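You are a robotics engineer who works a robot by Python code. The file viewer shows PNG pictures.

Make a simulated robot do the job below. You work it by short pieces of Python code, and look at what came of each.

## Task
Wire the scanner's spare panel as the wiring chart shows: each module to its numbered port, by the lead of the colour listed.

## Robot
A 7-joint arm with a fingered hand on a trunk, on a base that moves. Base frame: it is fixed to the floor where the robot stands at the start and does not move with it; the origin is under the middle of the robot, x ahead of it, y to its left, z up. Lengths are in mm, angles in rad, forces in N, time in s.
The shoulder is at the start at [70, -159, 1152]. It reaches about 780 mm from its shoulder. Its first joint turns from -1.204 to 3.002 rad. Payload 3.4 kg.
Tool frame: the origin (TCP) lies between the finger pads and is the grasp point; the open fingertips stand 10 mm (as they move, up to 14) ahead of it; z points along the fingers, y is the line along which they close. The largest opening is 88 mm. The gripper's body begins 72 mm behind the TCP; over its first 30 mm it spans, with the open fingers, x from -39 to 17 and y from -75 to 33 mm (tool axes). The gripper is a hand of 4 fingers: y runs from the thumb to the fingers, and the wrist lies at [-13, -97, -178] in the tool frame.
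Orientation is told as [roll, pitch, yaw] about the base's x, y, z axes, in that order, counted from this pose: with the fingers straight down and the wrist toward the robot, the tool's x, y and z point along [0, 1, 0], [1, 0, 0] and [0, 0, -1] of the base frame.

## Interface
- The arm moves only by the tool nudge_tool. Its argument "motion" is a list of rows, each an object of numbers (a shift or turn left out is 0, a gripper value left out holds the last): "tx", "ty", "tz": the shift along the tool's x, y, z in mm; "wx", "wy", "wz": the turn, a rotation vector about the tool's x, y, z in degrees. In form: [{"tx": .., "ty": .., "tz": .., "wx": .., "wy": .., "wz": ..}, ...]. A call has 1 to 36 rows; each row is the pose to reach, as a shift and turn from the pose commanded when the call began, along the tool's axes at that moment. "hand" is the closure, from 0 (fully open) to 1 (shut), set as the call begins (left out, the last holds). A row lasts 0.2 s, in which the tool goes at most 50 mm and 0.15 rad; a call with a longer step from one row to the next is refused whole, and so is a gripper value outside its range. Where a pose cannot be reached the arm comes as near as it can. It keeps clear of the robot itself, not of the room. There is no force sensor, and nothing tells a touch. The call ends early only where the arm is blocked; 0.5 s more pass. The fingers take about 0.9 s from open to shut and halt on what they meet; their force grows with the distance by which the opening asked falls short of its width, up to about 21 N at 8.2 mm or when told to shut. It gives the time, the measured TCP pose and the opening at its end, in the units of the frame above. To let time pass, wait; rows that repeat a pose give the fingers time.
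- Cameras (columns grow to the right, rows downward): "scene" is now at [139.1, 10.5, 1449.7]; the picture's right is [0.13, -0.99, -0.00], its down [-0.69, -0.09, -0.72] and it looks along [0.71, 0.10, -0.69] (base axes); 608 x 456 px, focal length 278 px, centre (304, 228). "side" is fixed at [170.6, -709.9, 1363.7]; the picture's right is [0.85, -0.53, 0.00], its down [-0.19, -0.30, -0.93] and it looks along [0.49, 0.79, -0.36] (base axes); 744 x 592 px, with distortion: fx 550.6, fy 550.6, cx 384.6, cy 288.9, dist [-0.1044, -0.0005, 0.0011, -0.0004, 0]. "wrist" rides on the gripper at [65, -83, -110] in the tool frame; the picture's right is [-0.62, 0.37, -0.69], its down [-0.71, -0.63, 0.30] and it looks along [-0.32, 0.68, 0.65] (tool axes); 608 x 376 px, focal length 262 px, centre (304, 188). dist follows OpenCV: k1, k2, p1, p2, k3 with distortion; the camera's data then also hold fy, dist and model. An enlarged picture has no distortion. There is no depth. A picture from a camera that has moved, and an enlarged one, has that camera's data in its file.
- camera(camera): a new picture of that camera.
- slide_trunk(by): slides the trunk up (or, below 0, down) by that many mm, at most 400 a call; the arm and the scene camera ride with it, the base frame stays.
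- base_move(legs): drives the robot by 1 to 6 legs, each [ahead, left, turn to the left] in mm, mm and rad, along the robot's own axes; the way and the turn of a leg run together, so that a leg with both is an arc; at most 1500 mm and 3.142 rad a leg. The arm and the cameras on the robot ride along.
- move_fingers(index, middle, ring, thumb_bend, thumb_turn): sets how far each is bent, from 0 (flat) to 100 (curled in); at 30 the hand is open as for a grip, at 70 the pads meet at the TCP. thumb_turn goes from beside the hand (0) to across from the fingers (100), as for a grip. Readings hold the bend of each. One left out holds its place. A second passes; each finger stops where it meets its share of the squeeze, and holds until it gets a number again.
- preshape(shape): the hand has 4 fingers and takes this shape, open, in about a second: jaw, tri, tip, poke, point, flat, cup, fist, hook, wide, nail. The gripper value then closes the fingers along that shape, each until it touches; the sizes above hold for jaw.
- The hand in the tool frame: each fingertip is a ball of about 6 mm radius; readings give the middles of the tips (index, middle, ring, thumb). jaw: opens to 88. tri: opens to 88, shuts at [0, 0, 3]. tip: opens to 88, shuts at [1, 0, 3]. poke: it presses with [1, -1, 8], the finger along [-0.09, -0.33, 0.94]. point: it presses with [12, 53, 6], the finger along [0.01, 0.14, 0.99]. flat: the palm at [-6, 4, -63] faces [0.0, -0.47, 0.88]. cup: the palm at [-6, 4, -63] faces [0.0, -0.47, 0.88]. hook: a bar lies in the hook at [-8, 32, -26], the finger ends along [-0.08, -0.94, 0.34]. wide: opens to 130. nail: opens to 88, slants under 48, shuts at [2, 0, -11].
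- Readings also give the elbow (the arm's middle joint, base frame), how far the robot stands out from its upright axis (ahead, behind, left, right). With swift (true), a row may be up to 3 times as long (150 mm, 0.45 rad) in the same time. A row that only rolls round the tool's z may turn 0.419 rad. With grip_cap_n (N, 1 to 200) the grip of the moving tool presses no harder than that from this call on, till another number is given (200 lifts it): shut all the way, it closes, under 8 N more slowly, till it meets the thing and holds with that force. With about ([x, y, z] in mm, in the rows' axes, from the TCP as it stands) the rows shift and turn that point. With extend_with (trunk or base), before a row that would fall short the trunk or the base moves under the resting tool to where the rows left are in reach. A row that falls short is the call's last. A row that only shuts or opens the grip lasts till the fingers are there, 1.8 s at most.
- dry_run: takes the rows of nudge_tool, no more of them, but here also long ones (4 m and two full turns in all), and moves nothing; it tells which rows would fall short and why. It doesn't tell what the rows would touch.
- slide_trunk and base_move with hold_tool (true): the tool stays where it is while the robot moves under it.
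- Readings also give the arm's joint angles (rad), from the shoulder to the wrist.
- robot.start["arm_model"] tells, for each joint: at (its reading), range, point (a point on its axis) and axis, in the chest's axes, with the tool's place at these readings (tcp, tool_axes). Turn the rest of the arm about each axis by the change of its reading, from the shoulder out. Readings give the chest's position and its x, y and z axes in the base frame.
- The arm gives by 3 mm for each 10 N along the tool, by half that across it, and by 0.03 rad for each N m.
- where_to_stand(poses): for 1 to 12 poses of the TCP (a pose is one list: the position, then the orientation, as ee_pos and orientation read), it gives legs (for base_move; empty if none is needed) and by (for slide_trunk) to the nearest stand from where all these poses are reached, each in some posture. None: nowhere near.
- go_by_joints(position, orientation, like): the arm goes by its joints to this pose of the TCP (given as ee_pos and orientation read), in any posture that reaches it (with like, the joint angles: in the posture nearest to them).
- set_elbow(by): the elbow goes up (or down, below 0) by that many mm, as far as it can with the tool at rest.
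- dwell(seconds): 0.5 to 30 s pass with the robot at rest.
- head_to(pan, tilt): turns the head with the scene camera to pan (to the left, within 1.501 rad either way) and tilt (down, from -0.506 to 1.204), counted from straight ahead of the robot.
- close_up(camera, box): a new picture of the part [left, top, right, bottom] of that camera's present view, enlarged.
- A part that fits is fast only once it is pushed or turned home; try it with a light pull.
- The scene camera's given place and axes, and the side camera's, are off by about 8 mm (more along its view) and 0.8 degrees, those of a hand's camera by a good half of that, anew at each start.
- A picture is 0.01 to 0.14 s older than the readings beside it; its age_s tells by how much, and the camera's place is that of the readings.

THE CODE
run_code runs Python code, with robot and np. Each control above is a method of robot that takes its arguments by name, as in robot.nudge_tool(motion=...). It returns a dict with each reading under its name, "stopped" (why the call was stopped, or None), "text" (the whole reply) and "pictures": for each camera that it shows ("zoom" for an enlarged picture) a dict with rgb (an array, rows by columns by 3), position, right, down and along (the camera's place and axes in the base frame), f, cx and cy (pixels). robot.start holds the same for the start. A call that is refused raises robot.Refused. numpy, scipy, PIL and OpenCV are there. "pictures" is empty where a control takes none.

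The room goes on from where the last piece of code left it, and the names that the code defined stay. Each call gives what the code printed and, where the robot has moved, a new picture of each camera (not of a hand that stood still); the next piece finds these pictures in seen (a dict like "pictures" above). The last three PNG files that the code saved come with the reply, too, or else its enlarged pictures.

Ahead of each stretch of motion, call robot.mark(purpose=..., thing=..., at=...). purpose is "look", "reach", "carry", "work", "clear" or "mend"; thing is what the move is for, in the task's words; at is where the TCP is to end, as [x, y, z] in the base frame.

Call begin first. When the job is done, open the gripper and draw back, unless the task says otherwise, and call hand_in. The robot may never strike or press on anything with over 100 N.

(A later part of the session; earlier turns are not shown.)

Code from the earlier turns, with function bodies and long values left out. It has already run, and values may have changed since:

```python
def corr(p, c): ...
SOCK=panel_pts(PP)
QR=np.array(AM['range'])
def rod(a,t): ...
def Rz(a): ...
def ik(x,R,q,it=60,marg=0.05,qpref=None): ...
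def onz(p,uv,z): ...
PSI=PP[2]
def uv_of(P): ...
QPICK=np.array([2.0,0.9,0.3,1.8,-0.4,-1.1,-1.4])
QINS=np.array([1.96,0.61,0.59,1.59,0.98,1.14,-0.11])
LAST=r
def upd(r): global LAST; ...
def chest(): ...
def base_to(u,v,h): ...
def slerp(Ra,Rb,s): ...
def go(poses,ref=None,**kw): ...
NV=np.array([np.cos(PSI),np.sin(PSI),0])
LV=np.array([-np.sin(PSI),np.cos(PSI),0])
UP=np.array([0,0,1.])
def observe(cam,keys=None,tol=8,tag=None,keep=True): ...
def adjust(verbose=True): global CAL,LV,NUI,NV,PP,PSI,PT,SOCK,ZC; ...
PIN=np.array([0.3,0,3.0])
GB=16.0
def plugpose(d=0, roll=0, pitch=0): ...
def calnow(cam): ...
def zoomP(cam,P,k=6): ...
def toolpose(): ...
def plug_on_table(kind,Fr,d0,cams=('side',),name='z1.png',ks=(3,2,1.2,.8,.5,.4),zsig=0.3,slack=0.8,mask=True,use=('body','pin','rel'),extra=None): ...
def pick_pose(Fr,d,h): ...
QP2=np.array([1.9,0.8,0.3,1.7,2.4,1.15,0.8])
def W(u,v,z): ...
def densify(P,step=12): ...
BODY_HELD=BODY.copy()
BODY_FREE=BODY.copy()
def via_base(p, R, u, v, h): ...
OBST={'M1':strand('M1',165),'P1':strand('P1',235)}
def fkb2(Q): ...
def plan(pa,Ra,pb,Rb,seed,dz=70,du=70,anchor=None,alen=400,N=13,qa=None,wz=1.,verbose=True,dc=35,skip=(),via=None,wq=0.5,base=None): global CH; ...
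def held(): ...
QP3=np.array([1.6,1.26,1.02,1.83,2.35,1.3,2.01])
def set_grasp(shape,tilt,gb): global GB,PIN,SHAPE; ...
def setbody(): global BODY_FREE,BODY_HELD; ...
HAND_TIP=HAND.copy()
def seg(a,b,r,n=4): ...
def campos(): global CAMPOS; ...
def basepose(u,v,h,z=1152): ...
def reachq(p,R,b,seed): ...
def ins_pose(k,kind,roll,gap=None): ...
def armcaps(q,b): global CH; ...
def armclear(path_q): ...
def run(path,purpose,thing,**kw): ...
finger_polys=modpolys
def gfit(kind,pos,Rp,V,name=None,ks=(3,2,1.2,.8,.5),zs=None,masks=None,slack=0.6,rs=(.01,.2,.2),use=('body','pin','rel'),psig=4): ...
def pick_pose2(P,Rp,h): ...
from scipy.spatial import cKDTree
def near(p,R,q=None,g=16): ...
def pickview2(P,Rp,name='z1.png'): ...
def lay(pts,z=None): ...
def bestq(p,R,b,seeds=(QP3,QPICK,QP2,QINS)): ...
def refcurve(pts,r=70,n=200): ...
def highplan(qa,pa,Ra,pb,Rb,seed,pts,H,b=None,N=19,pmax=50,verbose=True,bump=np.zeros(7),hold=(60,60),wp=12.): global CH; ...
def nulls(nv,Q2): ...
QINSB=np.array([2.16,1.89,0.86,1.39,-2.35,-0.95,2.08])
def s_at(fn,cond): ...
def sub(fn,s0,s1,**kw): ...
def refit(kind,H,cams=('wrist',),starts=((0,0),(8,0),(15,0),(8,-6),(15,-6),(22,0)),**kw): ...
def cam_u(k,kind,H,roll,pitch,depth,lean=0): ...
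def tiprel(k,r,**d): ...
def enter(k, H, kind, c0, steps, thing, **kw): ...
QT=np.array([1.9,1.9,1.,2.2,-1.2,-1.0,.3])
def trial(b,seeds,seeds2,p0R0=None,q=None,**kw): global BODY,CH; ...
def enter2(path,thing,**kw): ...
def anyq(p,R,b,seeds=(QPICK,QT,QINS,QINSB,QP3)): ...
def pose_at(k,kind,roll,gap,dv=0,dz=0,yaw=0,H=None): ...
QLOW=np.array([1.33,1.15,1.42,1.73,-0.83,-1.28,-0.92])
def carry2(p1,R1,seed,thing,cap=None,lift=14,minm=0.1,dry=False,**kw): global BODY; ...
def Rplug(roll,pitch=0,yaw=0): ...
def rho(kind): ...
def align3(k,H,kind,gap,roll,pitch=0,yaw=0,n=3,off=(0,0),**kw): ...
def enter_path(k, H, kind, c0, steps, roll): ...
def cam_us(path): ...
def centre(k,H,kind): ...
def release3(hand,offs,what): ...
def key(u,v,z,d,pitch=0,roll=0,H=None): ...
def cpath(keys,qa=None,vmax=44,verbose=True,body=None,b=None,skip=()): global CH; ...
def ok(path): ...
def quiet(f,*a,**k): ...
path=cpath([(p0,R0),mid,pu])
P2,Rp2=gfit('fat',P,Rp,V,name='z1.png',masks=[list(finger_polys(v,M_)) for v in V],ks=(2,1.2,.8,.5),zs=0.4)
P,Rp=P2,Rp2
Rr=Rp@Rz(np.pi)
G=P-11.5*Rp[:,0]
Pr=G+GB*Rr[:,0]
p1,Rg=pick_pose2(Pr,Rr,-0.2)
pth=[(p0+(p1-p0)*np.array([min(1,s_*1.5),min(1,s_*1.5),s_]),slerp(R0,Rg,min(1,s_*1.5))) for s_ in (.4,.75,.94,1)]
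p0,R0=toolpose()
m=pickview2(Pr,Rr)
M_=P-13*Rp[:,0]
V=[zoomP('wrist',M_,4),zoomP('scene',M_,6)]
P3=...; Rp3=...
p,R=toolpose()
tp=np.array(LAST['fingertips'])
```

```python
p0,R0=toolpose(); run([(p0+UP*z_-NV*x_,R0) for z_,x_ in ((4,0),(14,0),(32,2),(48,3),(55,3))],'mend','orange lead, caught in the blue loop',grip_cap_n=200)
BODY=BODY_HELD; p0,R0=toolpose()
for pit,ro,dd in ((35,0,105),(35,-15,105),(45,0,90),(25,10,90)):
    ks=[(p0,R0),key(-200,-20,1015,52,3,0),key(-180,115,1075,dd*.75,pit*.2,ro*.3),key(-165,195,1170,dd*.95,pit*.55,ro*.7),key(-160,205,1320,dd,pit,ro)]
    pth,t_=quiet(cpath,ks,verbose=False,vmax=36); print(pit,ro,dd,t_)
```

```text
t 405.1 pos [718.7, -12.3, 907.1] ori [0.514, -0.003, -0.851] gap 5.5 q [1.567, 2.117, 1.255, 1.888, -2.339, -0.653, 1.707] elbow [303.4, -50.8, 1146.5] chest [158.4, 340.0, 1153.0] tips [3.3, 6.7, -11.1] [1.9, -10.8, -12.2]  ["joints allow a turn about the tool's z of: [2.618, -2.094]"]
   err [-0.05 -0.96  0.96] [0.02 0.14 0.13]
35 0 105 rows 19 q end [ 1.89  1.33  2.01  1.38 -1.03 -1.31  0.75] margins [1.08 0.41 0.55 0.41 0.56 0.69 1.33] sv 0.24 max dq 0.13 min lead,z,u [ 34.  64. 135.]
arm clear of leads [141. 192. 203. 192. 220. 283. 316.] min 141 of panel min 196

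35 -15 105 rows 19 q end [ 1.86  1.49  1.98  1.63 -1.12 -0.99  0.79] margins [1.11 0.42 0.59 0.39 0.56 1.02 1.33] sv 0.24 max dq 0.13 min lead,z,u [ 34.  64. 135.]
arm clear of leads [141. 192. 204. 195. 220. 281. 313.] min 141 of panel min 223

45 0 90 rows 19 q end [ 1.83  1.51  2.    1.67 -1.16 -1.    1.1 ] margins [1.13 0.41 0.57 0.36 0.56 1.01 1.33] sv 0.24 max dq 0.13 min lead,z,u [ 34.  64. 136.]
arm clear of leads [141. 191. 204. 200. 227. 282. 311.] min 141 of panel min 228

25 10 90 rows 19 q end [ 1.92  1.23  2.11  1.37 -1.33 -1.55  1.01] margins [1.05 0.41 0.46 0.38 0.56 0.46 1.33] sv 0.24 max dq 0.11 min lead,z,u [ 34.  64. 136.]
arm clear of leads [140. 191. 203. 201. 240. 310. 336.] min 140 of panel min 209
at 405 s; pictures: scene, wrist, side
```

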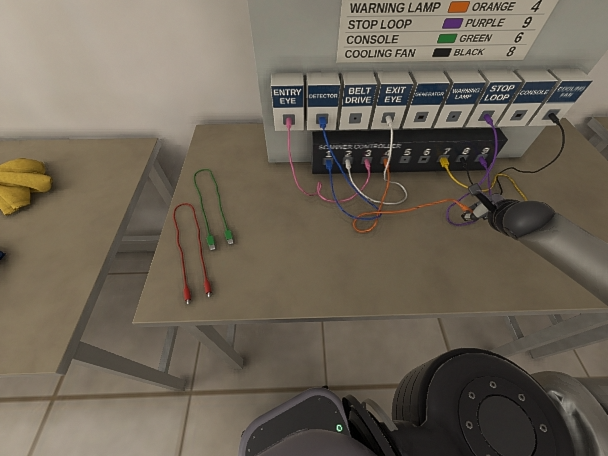

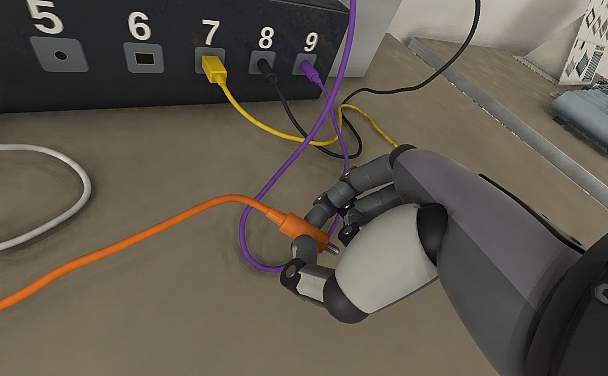

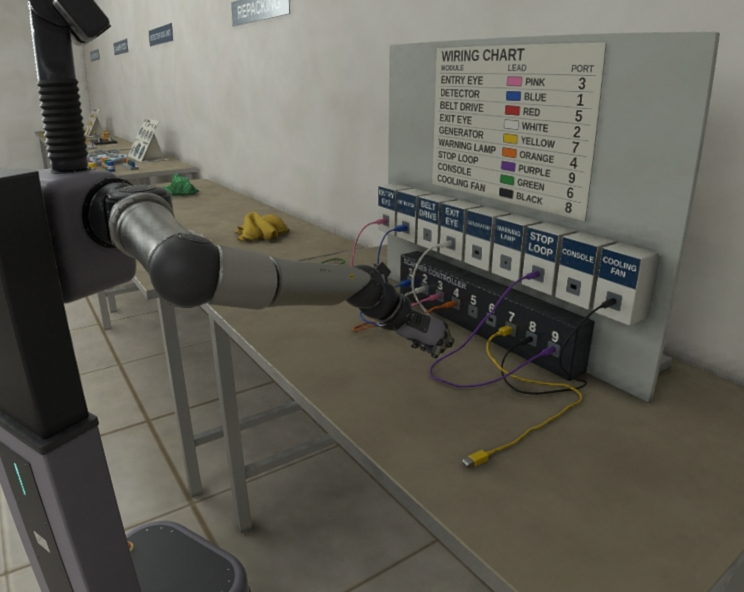

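```python
ks=[(p0,R0),key(-205,-20,1015,55,0,0),key(-190,115,1075,80,2,3),key(-172,195,1160,95,10,6),key(-165,210,1260,100,18,8)]
path=cpath(ks,vmax=34)
if ok(path): run(path,'mend','orange lead, caught in the blue loop')
```

```text
rows 18 q end [ 1.8   1.3   2.08  1.47 -1.26 -1.5   0.8 ] margins [1.17 0.41 0.49 0.42 0.56 0.51 1.33] sv 0.24 max dq 0.12 min lead,z,u [ 35.  63. 146.]
    [(-199, -96, 922, 34), (-203, -66, 967, 68), (-205, -20, 1014, 119), (-200, 37, 1043, 102), (-192, 98, 1066, 92), (-182, 152, 1101, 124), (-173, 191, 1152, 154), (-167, 207, 1214, 201), (-165, 209, 1253, 234)]
arm clear of leads [140. 191. 209. 200. 227. 283.] min 140 of panel min 200
t 409.2 pos [729.0, 302.7, 1252.9] ori [0.757, 0.137, 0.281] gap 5.3 q [1.808, 1.286, 2.089, 1.459, -1.267, -1.515, 0.815] elbow [501.8, 47.2, 1183.3] chest [160.2, 340.0, 1149.4] tips [3.3, 6.7, -11.1] [1.9, -10.8, -12.2]  ["joints allow a turn about the tool's z of: [1.396, -1.745]"]
   err [ 1.49 -0.05  2.01] [0.13 0.29 0.01]
at 409 s; pictures: scene, wrist, side
```

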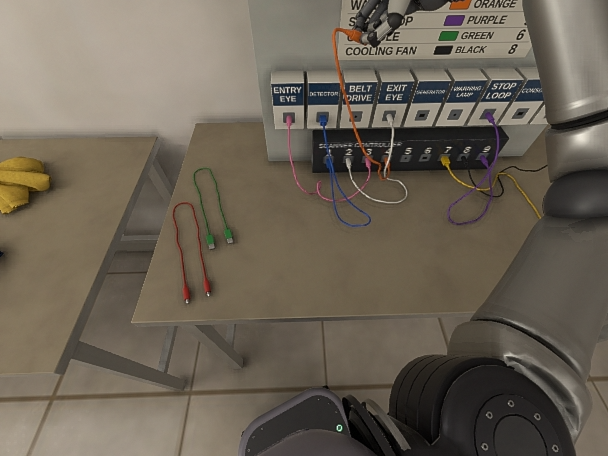

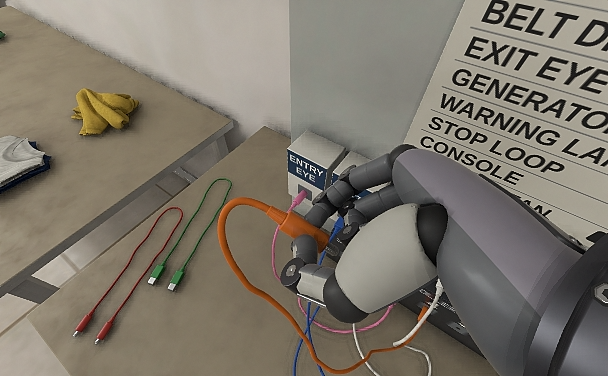

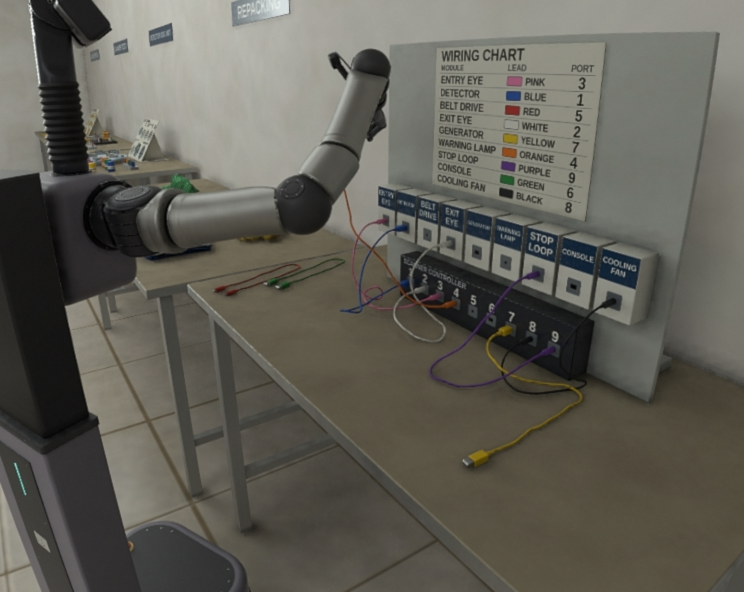

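```python
p0,R0=toolpose(); set_grasp('nail',30,19); setbody(); BODY=BODY_HELD[2:]
kl=key(-272,-228,ZC+2.8,97,0,0)
ks=[(p0,R0),key(-245,70,1200,100,10,5),key(-315,-85,1030,100,3,0),key(-290,-195,905,97,0,0),(kl[0]+UP*10+LV*3,kl[1]),kl]
path=cpath(ks,vmax=40); q1=cpath.em[-1]; LAY=path
set_grasp('nail',35,19.5); setbody(); BODY=BODY_FREE
p1,R1=pick_pose(W(-272,-239,ZC),PSI+np.radians(-83),26); print(near(p1-UP*25,R1,q=QINS))
for sd in ([1.9,1.2,.6,1.5,1.5,1.2,0.5],[1.6,1.9,1.2,1.5,-.3,1.1,.0],QP2):
    plan(kl[0]+UP*30,kl[1],p1,R1,np.array(sd),qa=q1,verbose=.1,dz=45); E=plan.em; q2=E[-1]; print('   margins',np.minimum(E-QR[:,0],QR[:,1]-E).min(0).round(2))
```

```text
rows 19 q end [ 6.74  1.42  0.75  0.3  -5.06 -1.52 -1.34] margins [-3.77  0.24  0.47 -0.13 -2.2   0.38  1.66] sv 0.02 max dq 4.13 min lead,z,u [ 46.   1. 167.]
    [(-168, 201, 1258, 241), (-199, 147, 1240, 234), (-236, 83, 1209, 224), (-270, 27, 1163, 218), (-296, -22, 1108, 224), (-312, -70, 1047, 188), (-314, -121, 986, 150), (-300, -172, 928, 105), (-276, -217, 880, 69), (-272, -228, 858, 45)]
arm clear of leads [298. 306. 297. 260. 213. 106.  59.] min 59 of panel min 203
{'arm': 34}
rows 28 cost 15.1 q end [2.01 1.49 0.54 1.12 1.29 1.71 0.16] emulated [ 4.49  2.51 -1.14 -0.72  0.56  1.24 -0.55] min margin -1.60 min clear z 24 u 138 lead 39
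   margins [-1.6   0.02  1.35 -0.97  1.91  0.49  1.94]
rows 28 cost 15.1 q end [1.99 1.49 0.57 1.12 1.28 1.71 0.16] emulated [ 3.93  2.72  1.25  1.12 -1.48  1.6  -0.91] min margin -0.96 min clear z 24 u 140 lead 38
   margins [-0.96 -0.18  1.24 -0.04  1.38  0.41  1.19]
rows 29 cost 15.4 q end [2.21 1.44 0.27 1.12 1.37 1.66 0.17] emulated [ 3.95  1.62 -1.27  1.12  1.17  1.78  0.13] min margin -1.01 min clear z 24 u 119 lead 42
   margins [-1.01  0.76  1.03  0.15  1.7   0.23  1.98]
at 409 s; pictures: none, as the robot has not moved
```

```python
b=chest()
for (u,v) in ((-300,-110),(-300,-150),(-300,-180),(-340,-150),(-340,-190)):
    o=[]
    for dd in (65,80,95):
        set_grasp('nail',30,19); k_=key(u,v,ZC+2.8,dd); m,q=reachq(*k_,b,[1.7,2.,1.,1.3,-1.2,-.8,0.]); set_grasp('nail',35,19.5)
        F_=W(u,v,ZC)-11*Rz(PSI+np.radians(dd))[:,0]; pk=pick_pose(F_,PSI+np.radians(dd-180),1.5); m2,q2=reachq(*pk,b,[2.0,1.5,.55,1.12,1.29,1.7,.16]); nr=near(*pk,q=q2)
        o.append('%d: %.2f/%.1f %.2f/%.1f q6 %.2f %s'%(dd,m,q[3],m2,q2[3],q2[5],{k:(x if k=='arm' else x[0]) for k,x in nr.items()}))
    print((u,v),*o,sep=' | ')
```

```text
(-300, -110) | 65: 0.27/1.8 0.31/1.1 q6 1.70 {'arm': 45} | 80: 0.33/1.6 0.44/1.3 q6 1.57 {'arm': 63} | 95: 0.42/1.4 0.32/1.5 q6 1.69 {'arm': 82}
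(-300, -150) | 65: 0.29/1.6 0.29/0.9 q6 1.72 {'purple': 26, 'arm': 27} | 80: 0.37/1.4 0.42/1.2 q6 1.58 {'arm': 50} | 95: 0.47/1.2 0.20/1.4 q6 1.81 {'arm': 66}
(-300, -180) | 65: 0.32/1.5 0.27/0.8 q6 1.74 {'purple': 5, 'arm': 7} | 80: 0.41/1.3 0.42/1.1 q6 1.59 {'arm': 40} | 95: 0.54/1.0 0.23/1.4 q6 1.78 {'arm': 58}
(-340, -150) | 65: 0.20/1.7 0.21/1.2 q6 1.79 {'arm': 50} | 80: 0.29/1.5 0.14/1.4 q6 1.87 {'arm': 70} | 95: 0.39/1.3 0.18/1.6 q6 1.82 {'arm': 88}
(-340, -190) | 65: 0.25/1.5 0.31/1.0 q6 1.70 {'arm': 34} | 80: 0.34/1.3 0.18/1.3 q6 1.82 {'arm': 62} | 95: 0.46/1.1 0.24/1.5 q6 1.77 {'arm': 79}
at 409 s; pictures: none, as the robot has not moved
```

```python
set_grasp('nail',30,19); setbody(); BODY=BODY_HELD[2:]
kl=key(-300,-165,ZC+2.8,90,0,0)
ks=[(p0,R0),key(-245,85,1200,95,10,5),key(-320,-55,1030,90,3,0),key(-310,-142,905,90,0,0),(kl[0]+UP*10+LV*3,kl[1]),kl]
path=cpath(ks,vmax=40); q1=cpath.em[-1]
if cpath.mg.min()>.15 and ok(path): run(path,'mend','orange plug, laid down for a new grip')
print(plugpose().T@(toolpose()[0]-kl[0]))
```

```text
rows 18 q end [ 2.2   2.3   1.1   1.2  -1.16 -1.18 -0.59] margins [0.77 0.1  0.47 0.56 1.61 0.5  2.19] sv 0.27 max dq 0.16 min lead,z,u [ 75.   1. 168.]
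    [(-168, 202, 1258, 241), (-202, 149, 1238, 235), (-241, 90, 1204, 223), (-275, 38, 1155, 215), (-302, -7, 1097, 220), (-319, -51, 1034, 194), (-322, -97, 970, 142), (-310, -141, 906, 93), (-299, -162, 865, 75)]
arm clear of leads [298. 307. 308. 273. 222. 116.] min 93 of panel min 204
[134.013 376.863 404.403]
at 409 s; pictures: none, as the robot has not moved
```

```python
for um,dm,ro in ((-275,90,0),(-275,100,15),(-290,105,20),(-270,80,10)):
    ks=[(p0,R0),key(-220,85,1200,97,8,8+ro*.3),key(um,-60,1030,dm,0,ro),key(-298,-145,905,92,0,ro*.25),(kl[0]+UP*10+LV*3,kl[1]),kl]
    pth,t_=quiet(cpath,ks,vmax=40,verbose=False); print(um,dm,ro,t_.split('\n')[0],cpath.em[:,1].round(2).tolist())
```

```text
-275 90 0 rows 18 q end [ 2.12  2.27  1.08  1.2  -1.07 -1.13 -0.62] margins [0.85 0.24 0.47 0.68 1.6  0.47 2.2 ] sv 0.27 max dq 0.14 min lead,z,u [ 76.   1. 166.] [1.32, 1.39, 1.5, 1.62, 1.74, 1.86, 1.97, 2.08, 2.17, 2.24, 2.29, 2.32, 2.32, 2.31, 2.29, 2.28, 2.28, 2.27]
-275 100 15 rows 18 q end [ 2.06  2.25  1.06  1.2  -1.   -1.1  -0.64] margins [0.91 0.31 0.47 0.89 1.61 0.4  2.2 ] sv 0.27 max dq 0.12 min lead,z,u [ 76.   1. 166.] [1.32, 1.38, 1.49, 1.59, 1.68, 1.77, 1.85, 1.92, 1.98, 2.03, 2.08, 2.12, 2.16, 2.2, 2.24, 2.26, 2.26, 2.25]
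-290 105 20 rows 18 q end [ 2.06  2.25  1.06  1.2  -1.   -1.1  -0.64] margins [0.91 0.31 0.47 0.92 1.61 0.33 2.2 ] sv 0.27 max dq 0.12 min lead,z,u [ 76.   1. 166.] [1.31, 1.38, 1.48, 1.58, 1.67, 1.75, 1.82, 1.89, 1.94, 2.0, 2.04, 2.09, 2.14, 2.18, 2.22, 2.25, 2.26, 2.25]
-270 80 10 rows 18 q end [ 2.13  2.27  1.08  1.2  -1.08 -1.14 -0.62] margins [0.84 0.29 0.47 0.69 1.59 0.43 2.2 ] sv 0.27 max dq 0.22 min lead,z,u [ 76.   1. 166.] [1.32, 1.38, 1.49, 1.59, 1.7, 1.81, 1.93, 2.03, 2.11, 2.19, 2.24, 2.27, 2.28, 2.27, 2.27, 2.28, 2.28, 2.27]
at 409 s; pictures: none, as the robot has not moved
```

```python
um,dm,ro=-285,100,15
ks=[(p0,R0),key(-225,85,1200,97,8,8+ro*.3),key(um,-60,1030,dm,0,ro),key(-298,-145,905,92,0,ro*.25),(kl[0]+UP*10+LV*3,kl[1]),kl]
path=cpath(ks,vmax=40)
if cpath.mg.min()>.15 and ok(path): run(path,'mend','orange plug, laid down for a new grip')
print(plugpose().T@(toolpose()[0]-kl[0])); p,R=toolpose(); m=pickview2(p+R@PIN+GB*plugpose(np.pi/2)[:,0],plugpose(np.pi/2))
```

```text
rows 18 q end [ 2.08  2.26  1.07  1.2  -1.02 -1.11 -0.63] margins [0.89 0.3  0.47 0.86 1.61 0.4  2.2 ] sv 0.27 max dq 0.12 min lead,z,u [ 76.   1. 166.]
    [(-167, 201, 1258, 240), (-193, 148, 1236, 229), (-223, 87, 1201, 207), (-249, 34, 1152, 192), (-269, -12, 1095, 191), (-284, -56, 1034, 155), (-292, -101, 972, 123), (-297, -143, 907, 83), (-300, -162, 865, 75)]
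arm clear of leads [298. 298. 281. 223. 189. 115.] min 93 of panel min 202
t 413.5 pos [620.0, -83.2, 849.7] ori [0.524, 0.003, 0.063] gap 5.2 q [2.056, 2.25, 1.058, 1.201, -0.993, -1.089, -0.644] elbow [286.1, -35.7, 1068.4] chest [159.8, 340.6, 1152.9] tips [3.3, 6.7, -11.1] [1.9, -10.8, -12.2]  ["joints allow a turn about the tool's z of: [2.793, -0.698]"]
   err [ 1.18 -1.57  1.94] [0.01 0.17 0.03]
[-0.691 -1.829  1.64 ]
index,thumb in plug [-17.7  -6.7   0.9] [-19.4  10.8   1.2]
at 413 s; pictures: scene, wrist, side, z1.png
```

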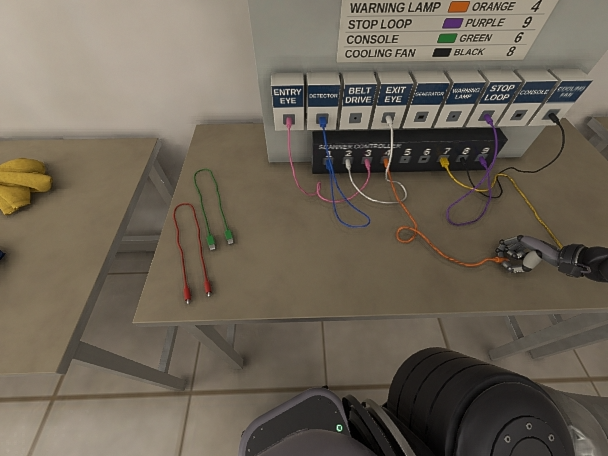

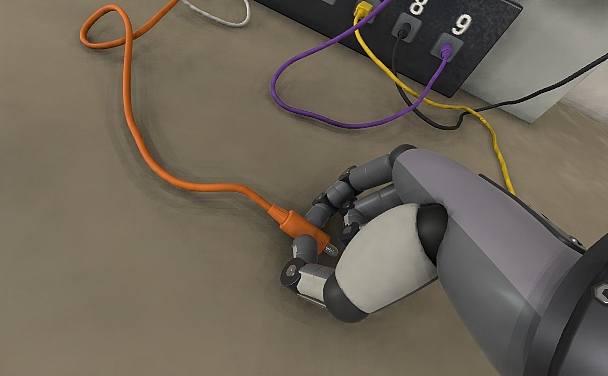

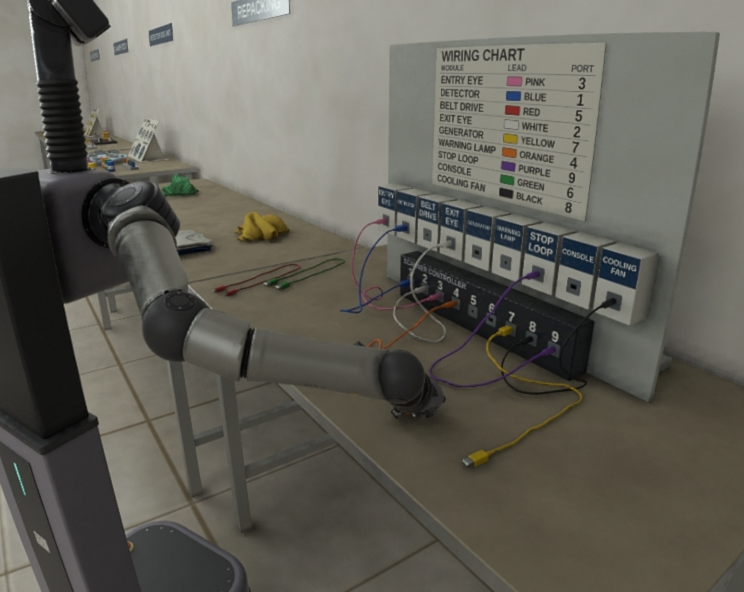

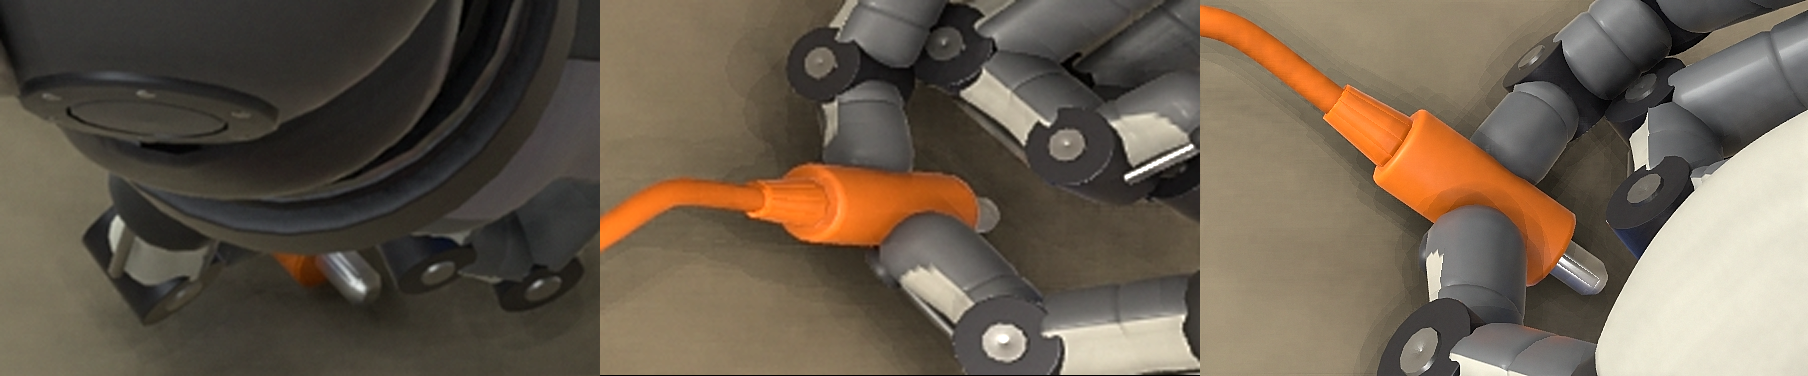

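```python
release3(0.76,[(0,0,-0.8),(0,0,-0.8),(0,0,6),(0,0,24),(0,0,42)],'orange plug on the table')
observe('scene',tol=5); adjust(False)
F0=W(-300,-177,ZC); Fr,d=plug_on_table('fat',F0,PSI-np.pi/2,cams=('scene','wrist'),ks=(6,4,3,2,1.2,.8,.5,.4)); print(np.degrees(d-PSI))
```

```text
t 415.9 pos [619.0, -80.8, 889.0] ori [0.522, 0.001, 0.063] gap 21.0 q [1.944, 2.255, 1.194, 1.283, -0.991, -1.119, -0.557] elbow [274.6, -38.8, 1088.1] chest [159.3, 338.0, 1152.6] tips [1.9, 17.5, -9.7] [1.2, -17.6, -11.7]  ["joints allow a turn about the tool's z of: [2.793, -0.873]"]
   err [ 0.75  2.7  -2.4 ] [-0.01 -0.03  0.05]
scene415.9 saw ['M2', 'M4', 'P5', 'M5', 'P6', 'M7']
plug [ 611.07 -101.18  855.39] uv [-309. -180.] deg -97.4 scale -0.015 slack [-0.71 -0.65] sd [0.59 0.45 0.29 0.02] rms 0.44 123
-100.9905689716245
at 416 s; pictures: scene, wrist, side, z1.png
```

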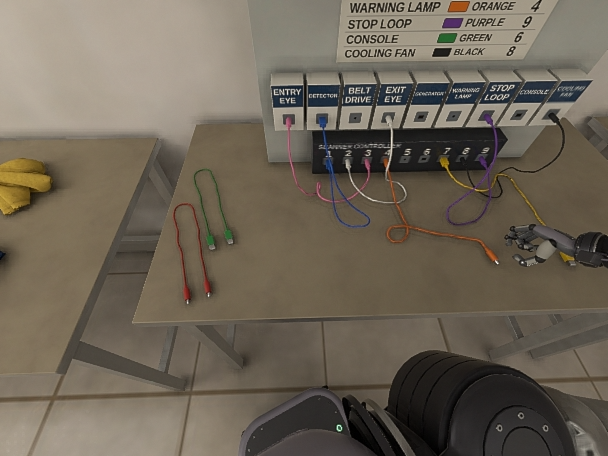

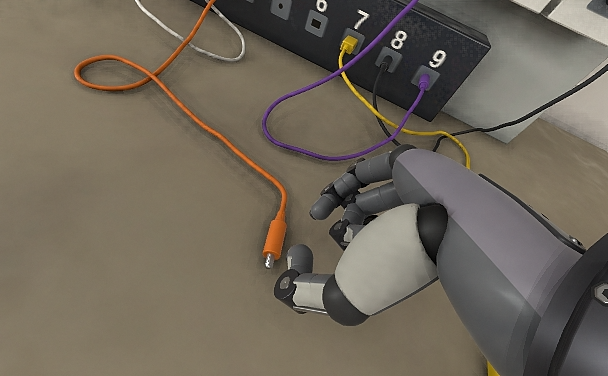

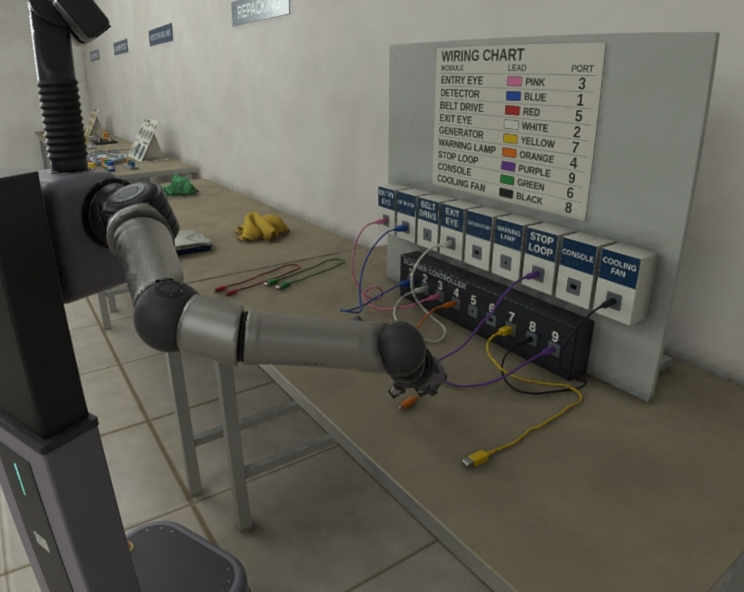

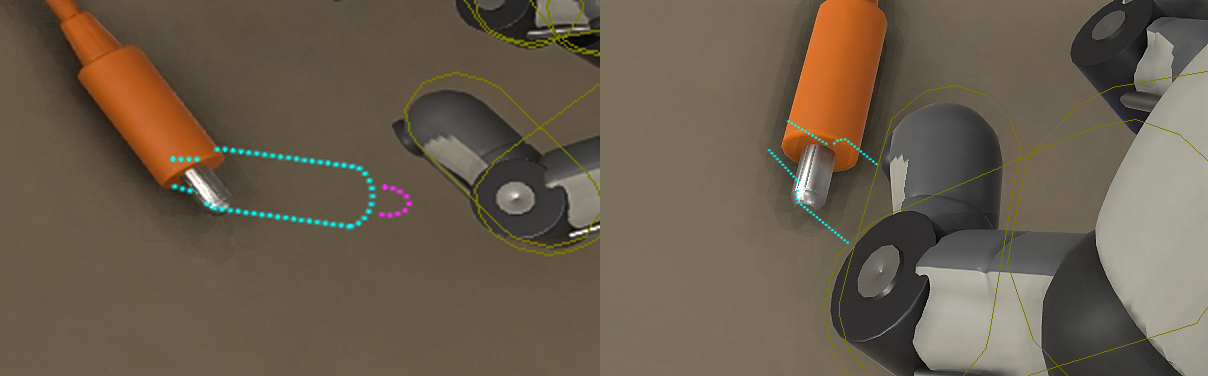

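```python
cs=corr(robot.camera(camera='scene')['pictures']['scene'],calnow('scene')); F0=onz(cs,(495,261),ZC); F1=onz(cs,(486,249),ZC); d0=np.arctan2(*(F0-F1)[[1,0]])
Fr,d=plug_on_table('fat',F0,d0,cams=('scene','wrist','side'),ks=(4,3,2,1.2,.8,.5,.4)); print(np.degrees(d-PSI))
set_grasp('nail',35,19.5); setbody(); BODY=BODY_FREE; pk=pick_pose(Fr,d,1.5)
for bb in (None,(-642,268,.42),(-660,200,.3)):
    b=chest() if bb is None else basepose(*bb)
    print(bb,[(round(m,2),q.round(2).tolist()) for m,q in [reachq(*pk,b,s_) for s_ in (QLOW,QP3)]])
print(near(*pk))
```

```text
plug [615.42 -72.15 855.36] uv [-303. -151.] deg -162.0 scale 0.007 slack [1.9  0.27 0.52 0.37] sd [0.16 0.19 0.24 0.  ] rms 0.64 249
-165.62273114722657
None [(-1, [1.29, 1.11, 0.21, 0.28, 0.0, -1.96, -2.34]), (-1, [1.34, 1.19, 0.54, 0.48, 2.69, 1.82, 0.82])]
(-642, 268, 0.42) [(np.float64(0.18), [1.28, 1.56, 1.1, 0.91, -0.83, -1.83, -2.04]), (np.float64(0.18), [1.58, 1.56, 0.79, 0.91, 2.32, 1.83, 1.09])]
(-660, 200, 0.3) [(np.float64(0.27), [1.56, 1.42, 0.95, 1.15, -0.82, -1.74, -1.77]), (np.float64(0.26), [1.52, 1.43, 1.0, 1.15, 2.31, 1.75, 1.38])]
{'purple': (21, (-13, -97, -178, 48)), 'arm': 65}
at 416 s; pictures: z1.png
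```

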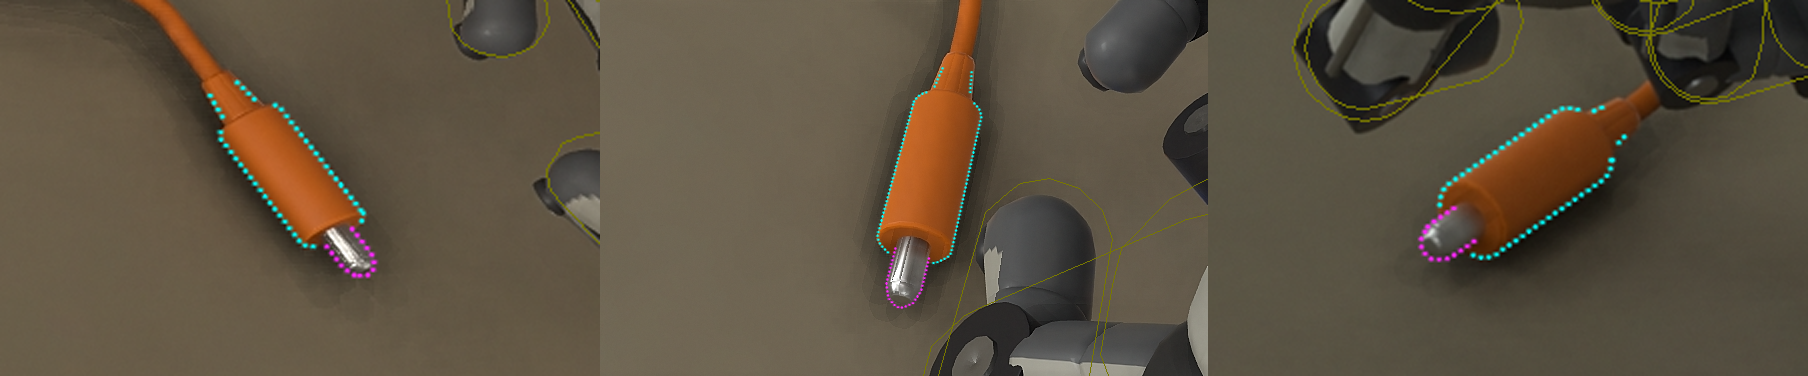

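```python
ORANGE_TAIL=(Fr.copy(),d)
OBST['orange']=densify([SOCK['P4']-NV*38,W(-75,55,890)]+[onz(cs,p_,z_) for p_,z_ in (((398,205),872),((406,222),860),((408,236),853),((398,242),853),((388,236),856),((393,227),862),((410,229),862),((440,236),853),((470,240),853),((483,245),853),((495,261),855))],8)
OBST['blue']=densify([SOCK['M1']-NV*38,W(-75,240,1012),W(-103,225,975),W(-122,200,935),W(-135,170,895)]+[onz(cs,p_,z_) for p_,z_ in (((362,211),872),((369,220),865),((360,226),865),((345,222),865),((334,205),872),((330,180),888))]+[SOCK['P1']-NV*38],8)
T={}
set_grasp('tip',42,20); T['gpick']=(pick_pose(W(-222,475,ZC),PSI+np.radians(195),2.3),[QLOW,QPICK]); T['P6']=(ins_pose('P6','usb',0),[QINSB,QINS])
set_grasp('tip',38,20); T['gtail']=(pick_pose(W(-285,400,ZC),PSI+np.radians(105),2.3),[QT,QPICK]); T['M7']=(ins_pose('M7','usb',0),[QINSB,QINS])
set_grasp('nail',35,19.5); T['rpick']=(pick_pose(W(-358,503,ZC),PSI+np.radians(197),1.5),[QLOW,QPICK]); T['P5']=(ins_pose('P5','fat',30),[QINSB,QINS]); T['otail']=(pick_pose(Fr,d,1.5),[QLOW,QP3])
set_grasp('nail',27,19.5); T['M2']=(ins_pose('M2','fat',0),[QINSB,QINS]); T['M5']=(ins_pose('M5','fat',0),[QINSB,QINS]); set_grasp('nail',35,19.5)
res=[]
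for u0 in (-630,-660,-690):
  for v0 in (120,160,200,240):
    for h in (0.3,0.5,0.7,0.9):
        b=basepose(u0,v0,h); o={k:max([reachq(*pp_,b,s_) for s_ in sd[:1]],key=lambda x:x[0]) for k,(pp_,sd) in T.items()}
        res.append((min(x[0] for x in o.values()),min(x[0] for k,x in o.items() if k!='gpick'),u0,v0,h,' '.join('%s %.2f/%.1f'%(k,m,q[3]) for k,(m,q) in o.items())))
for r_ in sorted(res,key=lambda r:-r[0])[:6]: print(r_[2:])
print()
for r_ in sorted(res,key=lambda r:-r[1])[:6]: print(r_[2:])
```

```text
(-690, 240, 0.7, 'gpick 0.34/0.4 P6 0.19/1.7 gtail 0.12/2.4 M7 0.59/1.2 rpick 1.05/1.5 P5 0.49/1.5 otail 0.17/0.6 M2 0.31/1.6 M5 0.48/1.5')
(-690, 200, 0.9, 'gpick 0.51/0.5 P6 0.17/1.7 gtail 0.05/2.4 M7 0.34/1.3 rpick 1.03/1.5 P5 0.47/1.6 otail 0.25/0.8 M2 0.08/1.6 M5 0.52/1.6')
(-630, 120, 0.3, 'gpick -1.00/0.5 P6 0.05/1.8 gtail -1.00/2.1 M7 0.43/1.8 rpick -1.00/0.6 P5 0.05/1.8 otail 0.42/1.6 M2 0.17/1.3 M5 0.32/1.7')
(-630, 120, 0.5, 'gpick -1.00/0.5 P6 0.05/1.9 gtail -1.00/2.2 M7 0.41/1.8 rpick 0.36/0.9 P5 0.05/1.9 otail 0.47/1.6 M2 0.05/1.5 M5 0.21/1.8')
(-630, 120, 0.7, 'gpick -1.00/0.1 P6 0.05/2.0 gtail -1.00/2.3 M7 0.41/1.8 rpick 0.70/1.1 P5 0.11/1.9 otail 0.56/1.6 M2 0.05/1.6 M5 0.16/1.9')
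(-630, 120, 0.9, 'gpick 0.58/0.6 P6 0.11/2.0 gtail -1.00/2.4 M7 0.14/1.8 rpick 1.01/1.4 P5 0.24/2.0 otail 0.46/1.5 M2 -1.00/1.8 M5 0.35/1.9')

(-690, 240, 0.7, 'gpick 0.34/0.4 P6 0.19/1.7 gtail 0.12/2.4 M7 0.59/1.2 rpick 1.05/1.5 P5 0.49/1.5 otail 0.17/0.6 M2 0.31/1.6 M5 0.48/1.5')
(-690, 240, 0.3, 'gpick -1.00/0.5 P6 0.17/1.5 gtail 0.09/2.2 M7 0.63/1.2 rpick 0.48/1.0 P5 0.33/1.4 otail 0.16/0.7 M2 0.33/1.2 M5 0.67/1.3')
(-690, 200, 0.3, 'gpick -1.00/0.5 P6 0.13/1.5 gtail 0.07/2.1 M7 0.57/1.3 rpick 0.30/0.8 P5 0.24/1.4 otail 0.25/1.0 M2 0.34/1.1 M5 0.58/1.4')
(-660, 240, 0.3, 'gpick -1.00/0.5 P6 0.14/1.7 gtail 0.05/2.3 M7 0.51/1.3 rpick 0.53/1.2 P5 0.28/1.6 otail 0.21/1.0 M2 0.23/1.4 M5 0.57/1.5')
(-690, 200, 0.5, 'gpick -1.00/0.2 P6 0.11/1.6 gtail 0.05/2.2 M7 0.46/1.3 rpick 0.65/1.1 P5 0.26/1.5 otail 0.22/1.0 M2 0.24/1.4 M5 0.44/1.5')
(-690, 200, 0.9, 'gpick 0.51/0.5 P6 0.17/1.7 gtail 0.05/2.4 M7 0.34/1.3 rpick 1.03/1.5 P5 0.47/1.6 otail 0.25/0.8 M2 0.08/1.6 M5 0.52/1.6')
at 416 s; pictures: none, as the robot has not moved
```

```python
res=[]
for u0 in (-660,-690,-720):
  for v0 in (120,160,200,240):
    for h in (0.25,0.45,0.65):
        b=basepose(u0,v0,h); o={k:max([reachq(*pp_,b,s_) for s_ in sd+([QINS] if k=='gtail' else [])],key=lambda x:x[0]) for k,(pp_,sd) in T.items() if k!='gpick'}
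        res.append((min(x[0] for x in o.values()),min(x[0] for k,x in o.items() if k!='otail'),u0,v0,h,' '.join('%s %.2f/%.1f'%(k,m,q[3]) for k,(m,q) in o.items())))
for r_ in sorted(res,key=lambda r:-r[0])[:7]: print(r_[2:])
for bb in ((-642,268,.42),(-660,268,.6),(-680,268,.7),(-640,290,.5)):
    b=basepose(*bb); print(bb,[(round(m,2),q.round(2).tolist()) for m,q in [reachq(*T['gpick'][0],b,s_) for s_ in (QLOW,QPICK,QP3)]])
```

```text
(-720, 120, 0.65, 'P6 0.75/1.6 gtail 0.45/2.1 M7 0.65/1.4 rpick 0.38/0.4 P5 0.95/1.5 otail 0.33/1.1 M2 0.56/1.1 M5 0.40/1.4')
(-660, 160, 0.45, 'P6 0.74/1.8 gtail 0.31/2.2 M7 0.64/1.6 rpick 0.43/0.9 P5 0.82/1.7 otail 0.33/1.3 M2 0.57/1.4 M5 0.40/1.6')
(-690, 160, 0.45, 'P6 0.82/1.6 gtail 0.39/2.1 M7 0.70/1.4 rpick 0.37/0.7 P5 0.97/1.5 otail 0.29/1.2 M2 0.57/1.2 M5 0.55/1.5')
(-660, 200, 0.25, 'P6 0.86/1.7 gtail 0.34/2.2 M7 0.80/1.4 rpick 0.28/0.9 P5 0.95/1.6 otail 0.28/1.1 M2 0.57/1.3 M5 0.66/1.5')
(-690, 120, 0.65, 'P6 0.62/1.7 gtail 0.37/2.1 M7 0.60/1.6 rpick 0.54/0.8 P5 0.87/1.6 otail 0.40/1.3 M2 0.56/1.3 M5 0.28/1.6')
(-690, 160, 0.65, 'P6 0.56/1.7 gtail 0.27/2.2 M7 0.66/1.5 rpick 0.73/1.0 P5 0.88/1.6 otail 0.34/1.2 M2 0.59/1.4 M5 0.32/1.6')
(-720, 160, 0.65, 'P6 0.72/1.6 gtail 0.36/2.2 M7 0.74/1.3 rpick 0.68/0.9 P5 0.96/1.5 otail 0.26/1.0 M2 0.59/1.2 M5 0.41/1.4')
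(-642, 268, 0.42) [(np.float64(0.57), [1.39, 0.2, 1.16, 0.65, -0.38, -1.44, -1.0]), (np.float64(0.56), [1.47, 0.15, 0.87, 0.65, -0.09, -1.42, -1.09]), (np.float64(0.46), [1.21, 0.22, 1.74, 0.64, 2.21, 1.55, 2.28])]
(-660, 268, 0.6) [(np.float64(0.62), [1.42, 0.49, 1.14, 0.81, -0.35, -1.39, -1.01]), (np.float64(0.64), [1.55, 0.41, 0.76, 0.81, -0.0, -1.37, -1.15]), (np.float64(0.5), [1.19, 0.52, 1.74, 0.8, 2.28, 1.5, 2.29])]
(-680, 268, 0.7) [(np.float64(0.58), [1.42, 0.6, 1.13, 0.76, -0.33, -1.43, -1.05]), (np.float64(0.6), [1.55, 0.51, 0.72, 0.76, 0.03, -1.41, -1.18]), (np.float64(0.47), [1.17, 0.62, 1.76, 0.76, 2.3, 1.54, 2.25])]
(-640, 290, 0.5) [(np.float64(0.67), [1.44, 0.46, 1.15, 0.93, -0.39, -1.33, -0.98]), (np.float64(0.71), [1.58, 0.37, 0.78, 0.93, -0.05, -1.3, -1.14]), (np.float64(0.55), [1.19, 0.49, 1.7, 0.93, 2.28, 1.46, 2.33])]
at 416 s; pictures: none, as the robot has not moved
```

```python
B1=(-655,270,0.55); B2=(-680,160,0.52)
set_grasp('tip',42,20); setbody(); BODY=BODY_FREE
FrG,dG=plug_on_table('usb',W(-222,475,ZC),PSI+np.radians(197),cams=('side','scene'),ks=(4,3,2,1.2,.8,.5,.4))
p1,R1=pick_pose(FrG,dG,70); pv,Rv=via_base(p1,R1,*B1); print(uv_of(pv),pv[2]); p0,R0=toolpose()
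path=plan(p0,R0,pv,Rv,QLOW,verbose=1,dz=70,dc=40); E=plan.em; qv=E[-1]; print('   margins',np.minimum(E-QR[:,0],QR[:,1]-E).min(0).round(2),plan.clear[2].round()); armclear(E); print(ok(path))
c0,A0=chest(); c1,A1=basepose(*B1); tree=cKDTree(np.concatenate(list(OBST.values())))
for f in np.linspace(0,1,5):
    bb=(c0+(c1-c0)*f,slerp(A0,A1,f)); P_=armcaps(qv,bb); CH=bb; x,R,_,_=fkb2(np.array([qv])); S_=np.r_[np.array(seg(P_[1],P_[3],55,8)+seg(P_[3],P_[5],45,8)+seg(P_[5],P_[6],48,2)),np.c_[x[0]+HAND_TIP[:,:3]@R[0].T,HAND_TIP[:,3]]]
    print(round(f,2),(tree.query(S_[:,:3])[0]-S_[:,3]).min().round(),'u',max(uv_of(s_)[0]+s_[3] for s_ in S_).round())
pk=pick_pose(FrG,dG,2.3); q=ik(A1.T@(pk[0]-c1),A1.T@pk[1],qv)[0]; P_=armcaps(q,(c1,A1)); S_=np.r_[np.array(seg(P_[3],P_[5],45,8)+seg(P_[5],P_[6],48,2)),np.c_[pk[0]+HAND_TIP[:,:3]@pk[1].T,HAND_TIP[:,3]]]; print(q.round(2),(tree.query(S_[:,:3])[0]-S_[:,3]).min().round(),[(*uv_of(P_[i]).round(),P_[i,2].round()) for i in (3,5,6)])
```

```text
plug [653.62 554.62 855.06] uv [-226.  472.] deg 203.4 scale 0.002 slack [-0.6  -2.09] sd [0.24 0.59 0.24 0.  ] rms 0.69 143
[-258.893  436.142] 927.3690640294153
rows 19 cost 8.0 q end [ 1.47  0.49  1.37  0.9  -0.56 -1.51 -0.86] emulated [ 1.47  0.49  1.36  0.9  -0.55 -1.51 -0.86] min margin 0.32 min clear z 34 u 62 lead 23
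   0 [-298. -161.] 900.0 dir [-0.08  0.98 -0.21] clear z 34 u 261 lead 50 
   3 [-287.  -96.] 966.0 dir [-0.39  0.89 -0.21] clear z 100 u 233 lead 116 
   6 [-274.    8.] 974.0 dir [-0.72  0.67 -0.17] clear z 108 u 200 lead 115 
   9 [-266.  130.] 969.0 dir [-0.94  0.34 -0.11] clear z 103 u 141 lead 94 
   12 [-266.  255.] 960.0 dir [-1.   -0.   -0.07] clear z 94 u 101 lead 69 
   15 [-267.  380.] 942.0 dir [-0.96 -0.27 -0.05] clear z 77 u 81 lead 40 
   18 [-259.  436.] 927.0 dir [-0.96 -0.28  0.  ] clear z 62 u 62 lead 23 
   margins [1.03 0.32 1.18 0.87 1.88 0.5  2.14] [ 50.  73. 102. 116. 118. 119. 115. 110.  92.  94.  82.  78.  69.  62.  57.  40.  30.  25.  23.]
arm clear of leads [133. 179. 144.  95.  70.  43.  27.] min 27 of panel min 65
True
0.0 26.0 u -64.0
0.25 32.0 u -48.0
0.5 35.0 u -32.0
0.75 39.0 u -17.0
1.0 39.0 u -3.0
[ 1.34  0.39  1.35  0.71 -0.56 -1.51 -1.  ] 22.0 [(np.float64(-249.0), np.float64(240.0), np.float64(1085.0)), (np.float64(-51.0), np.float64(432.0), np.float64(983.0)), (np.float64(-90.0), np.float64(453.0), np.float64(951.0))]
at 416 s; pictures: scene, wrist, side, z1.png
```

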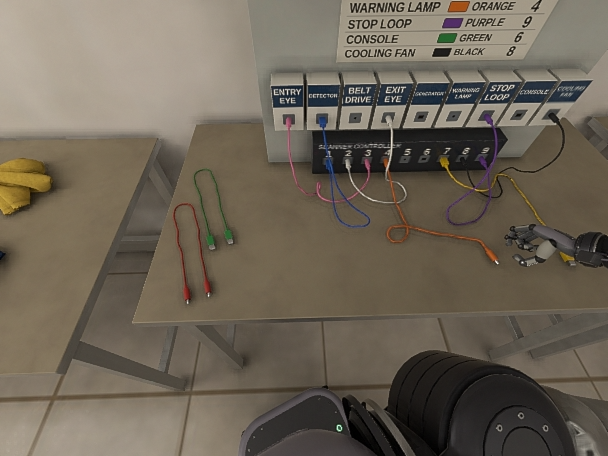

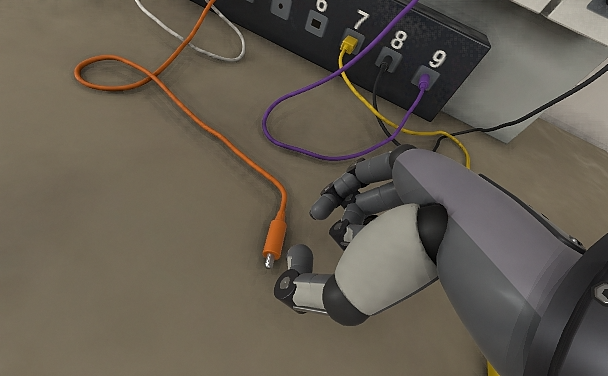

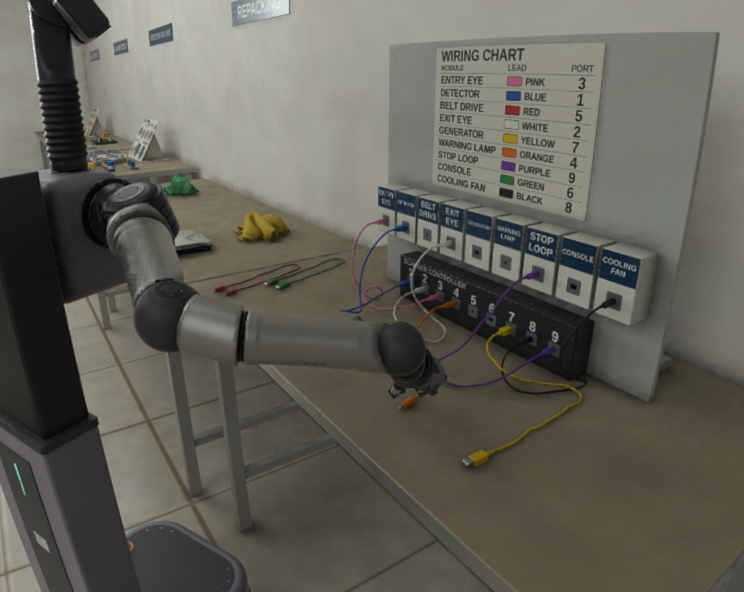

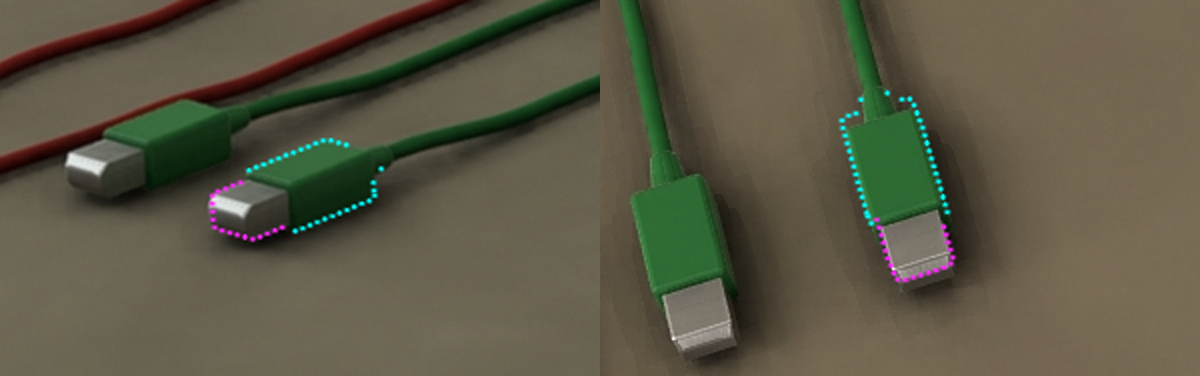

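```python
run(path,'reach','green lead plug')
robot.mark(purpose='reach',thing='green lead plug',at=p1.tolist())
upd(robot.preshape(shape='tip')); HAND=HAND_TIP
base_to(*B1); observe('scene',tol=6); adjust(False); campos()
p,R=toolpose(); print(uv_of(p+R@PIN),(p+R@PIN)[2])
Fr,d=plug_on_table('usb',FrG,dG,cams=('wrist','side','scene'),extra=lambda v:list(finger_polys(v,FrG)),ks=(4,3,2,1.2,.8,.5,.4))
```

```text
t 420.6 pos [620.2, 518.5, 926.9] ori [0.732, 0.0, 1.853] gap 21.1 q [1.484, 0.501, 1.344, 0.939, -0.543, -1.487, -0.853] elbow [573.7, 258.3, 1130.0] chest [160.7, 340.7, 1153.7] tips [1.9, 17.5, -9.7] [1.2, -17.6, -11.7]  ["joints allow a turn about the tool's z of: [2.967, -0.349]"]
   err [-2.4   1.61 -0.47] [ 0.02 -0.06  0.14]
base [-653.655  271.157] 0.5497171720766324 [236.0, 329.3, 0.614] [647.0, 245.0, 255.0, 338.0]
t 423.0 pos [670.7, 562.8, 926.4] ori [0.732, 0.002, 1.982] gap 77.0 q [1.484, 0.501, 1.344, 0.939, -0.543, -1.487, -0.853] elbow [658.3, 297.2, 1127.1] chest [238.9, 327.6, 1154.5] tips [0.2, 49.0, 1.8] [-0.4, -50.3, 0.6]  
scene423.0 saw ['M2', 'M4', 'P5', 'M5', 'P6', 'M7']
[-212.198  476.744] 925.2733823600392
plug [653.33 552.58 855.53] uv [-226.  470.] deg 203.7 scale -0.002 slack [-0.43 -0.3  -1.95 -1.97] sd [0.1  0.08 0.26 0.  ] rms 0.78 239
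at 427 s; pictures: scene, wrist, side, z1.png
```

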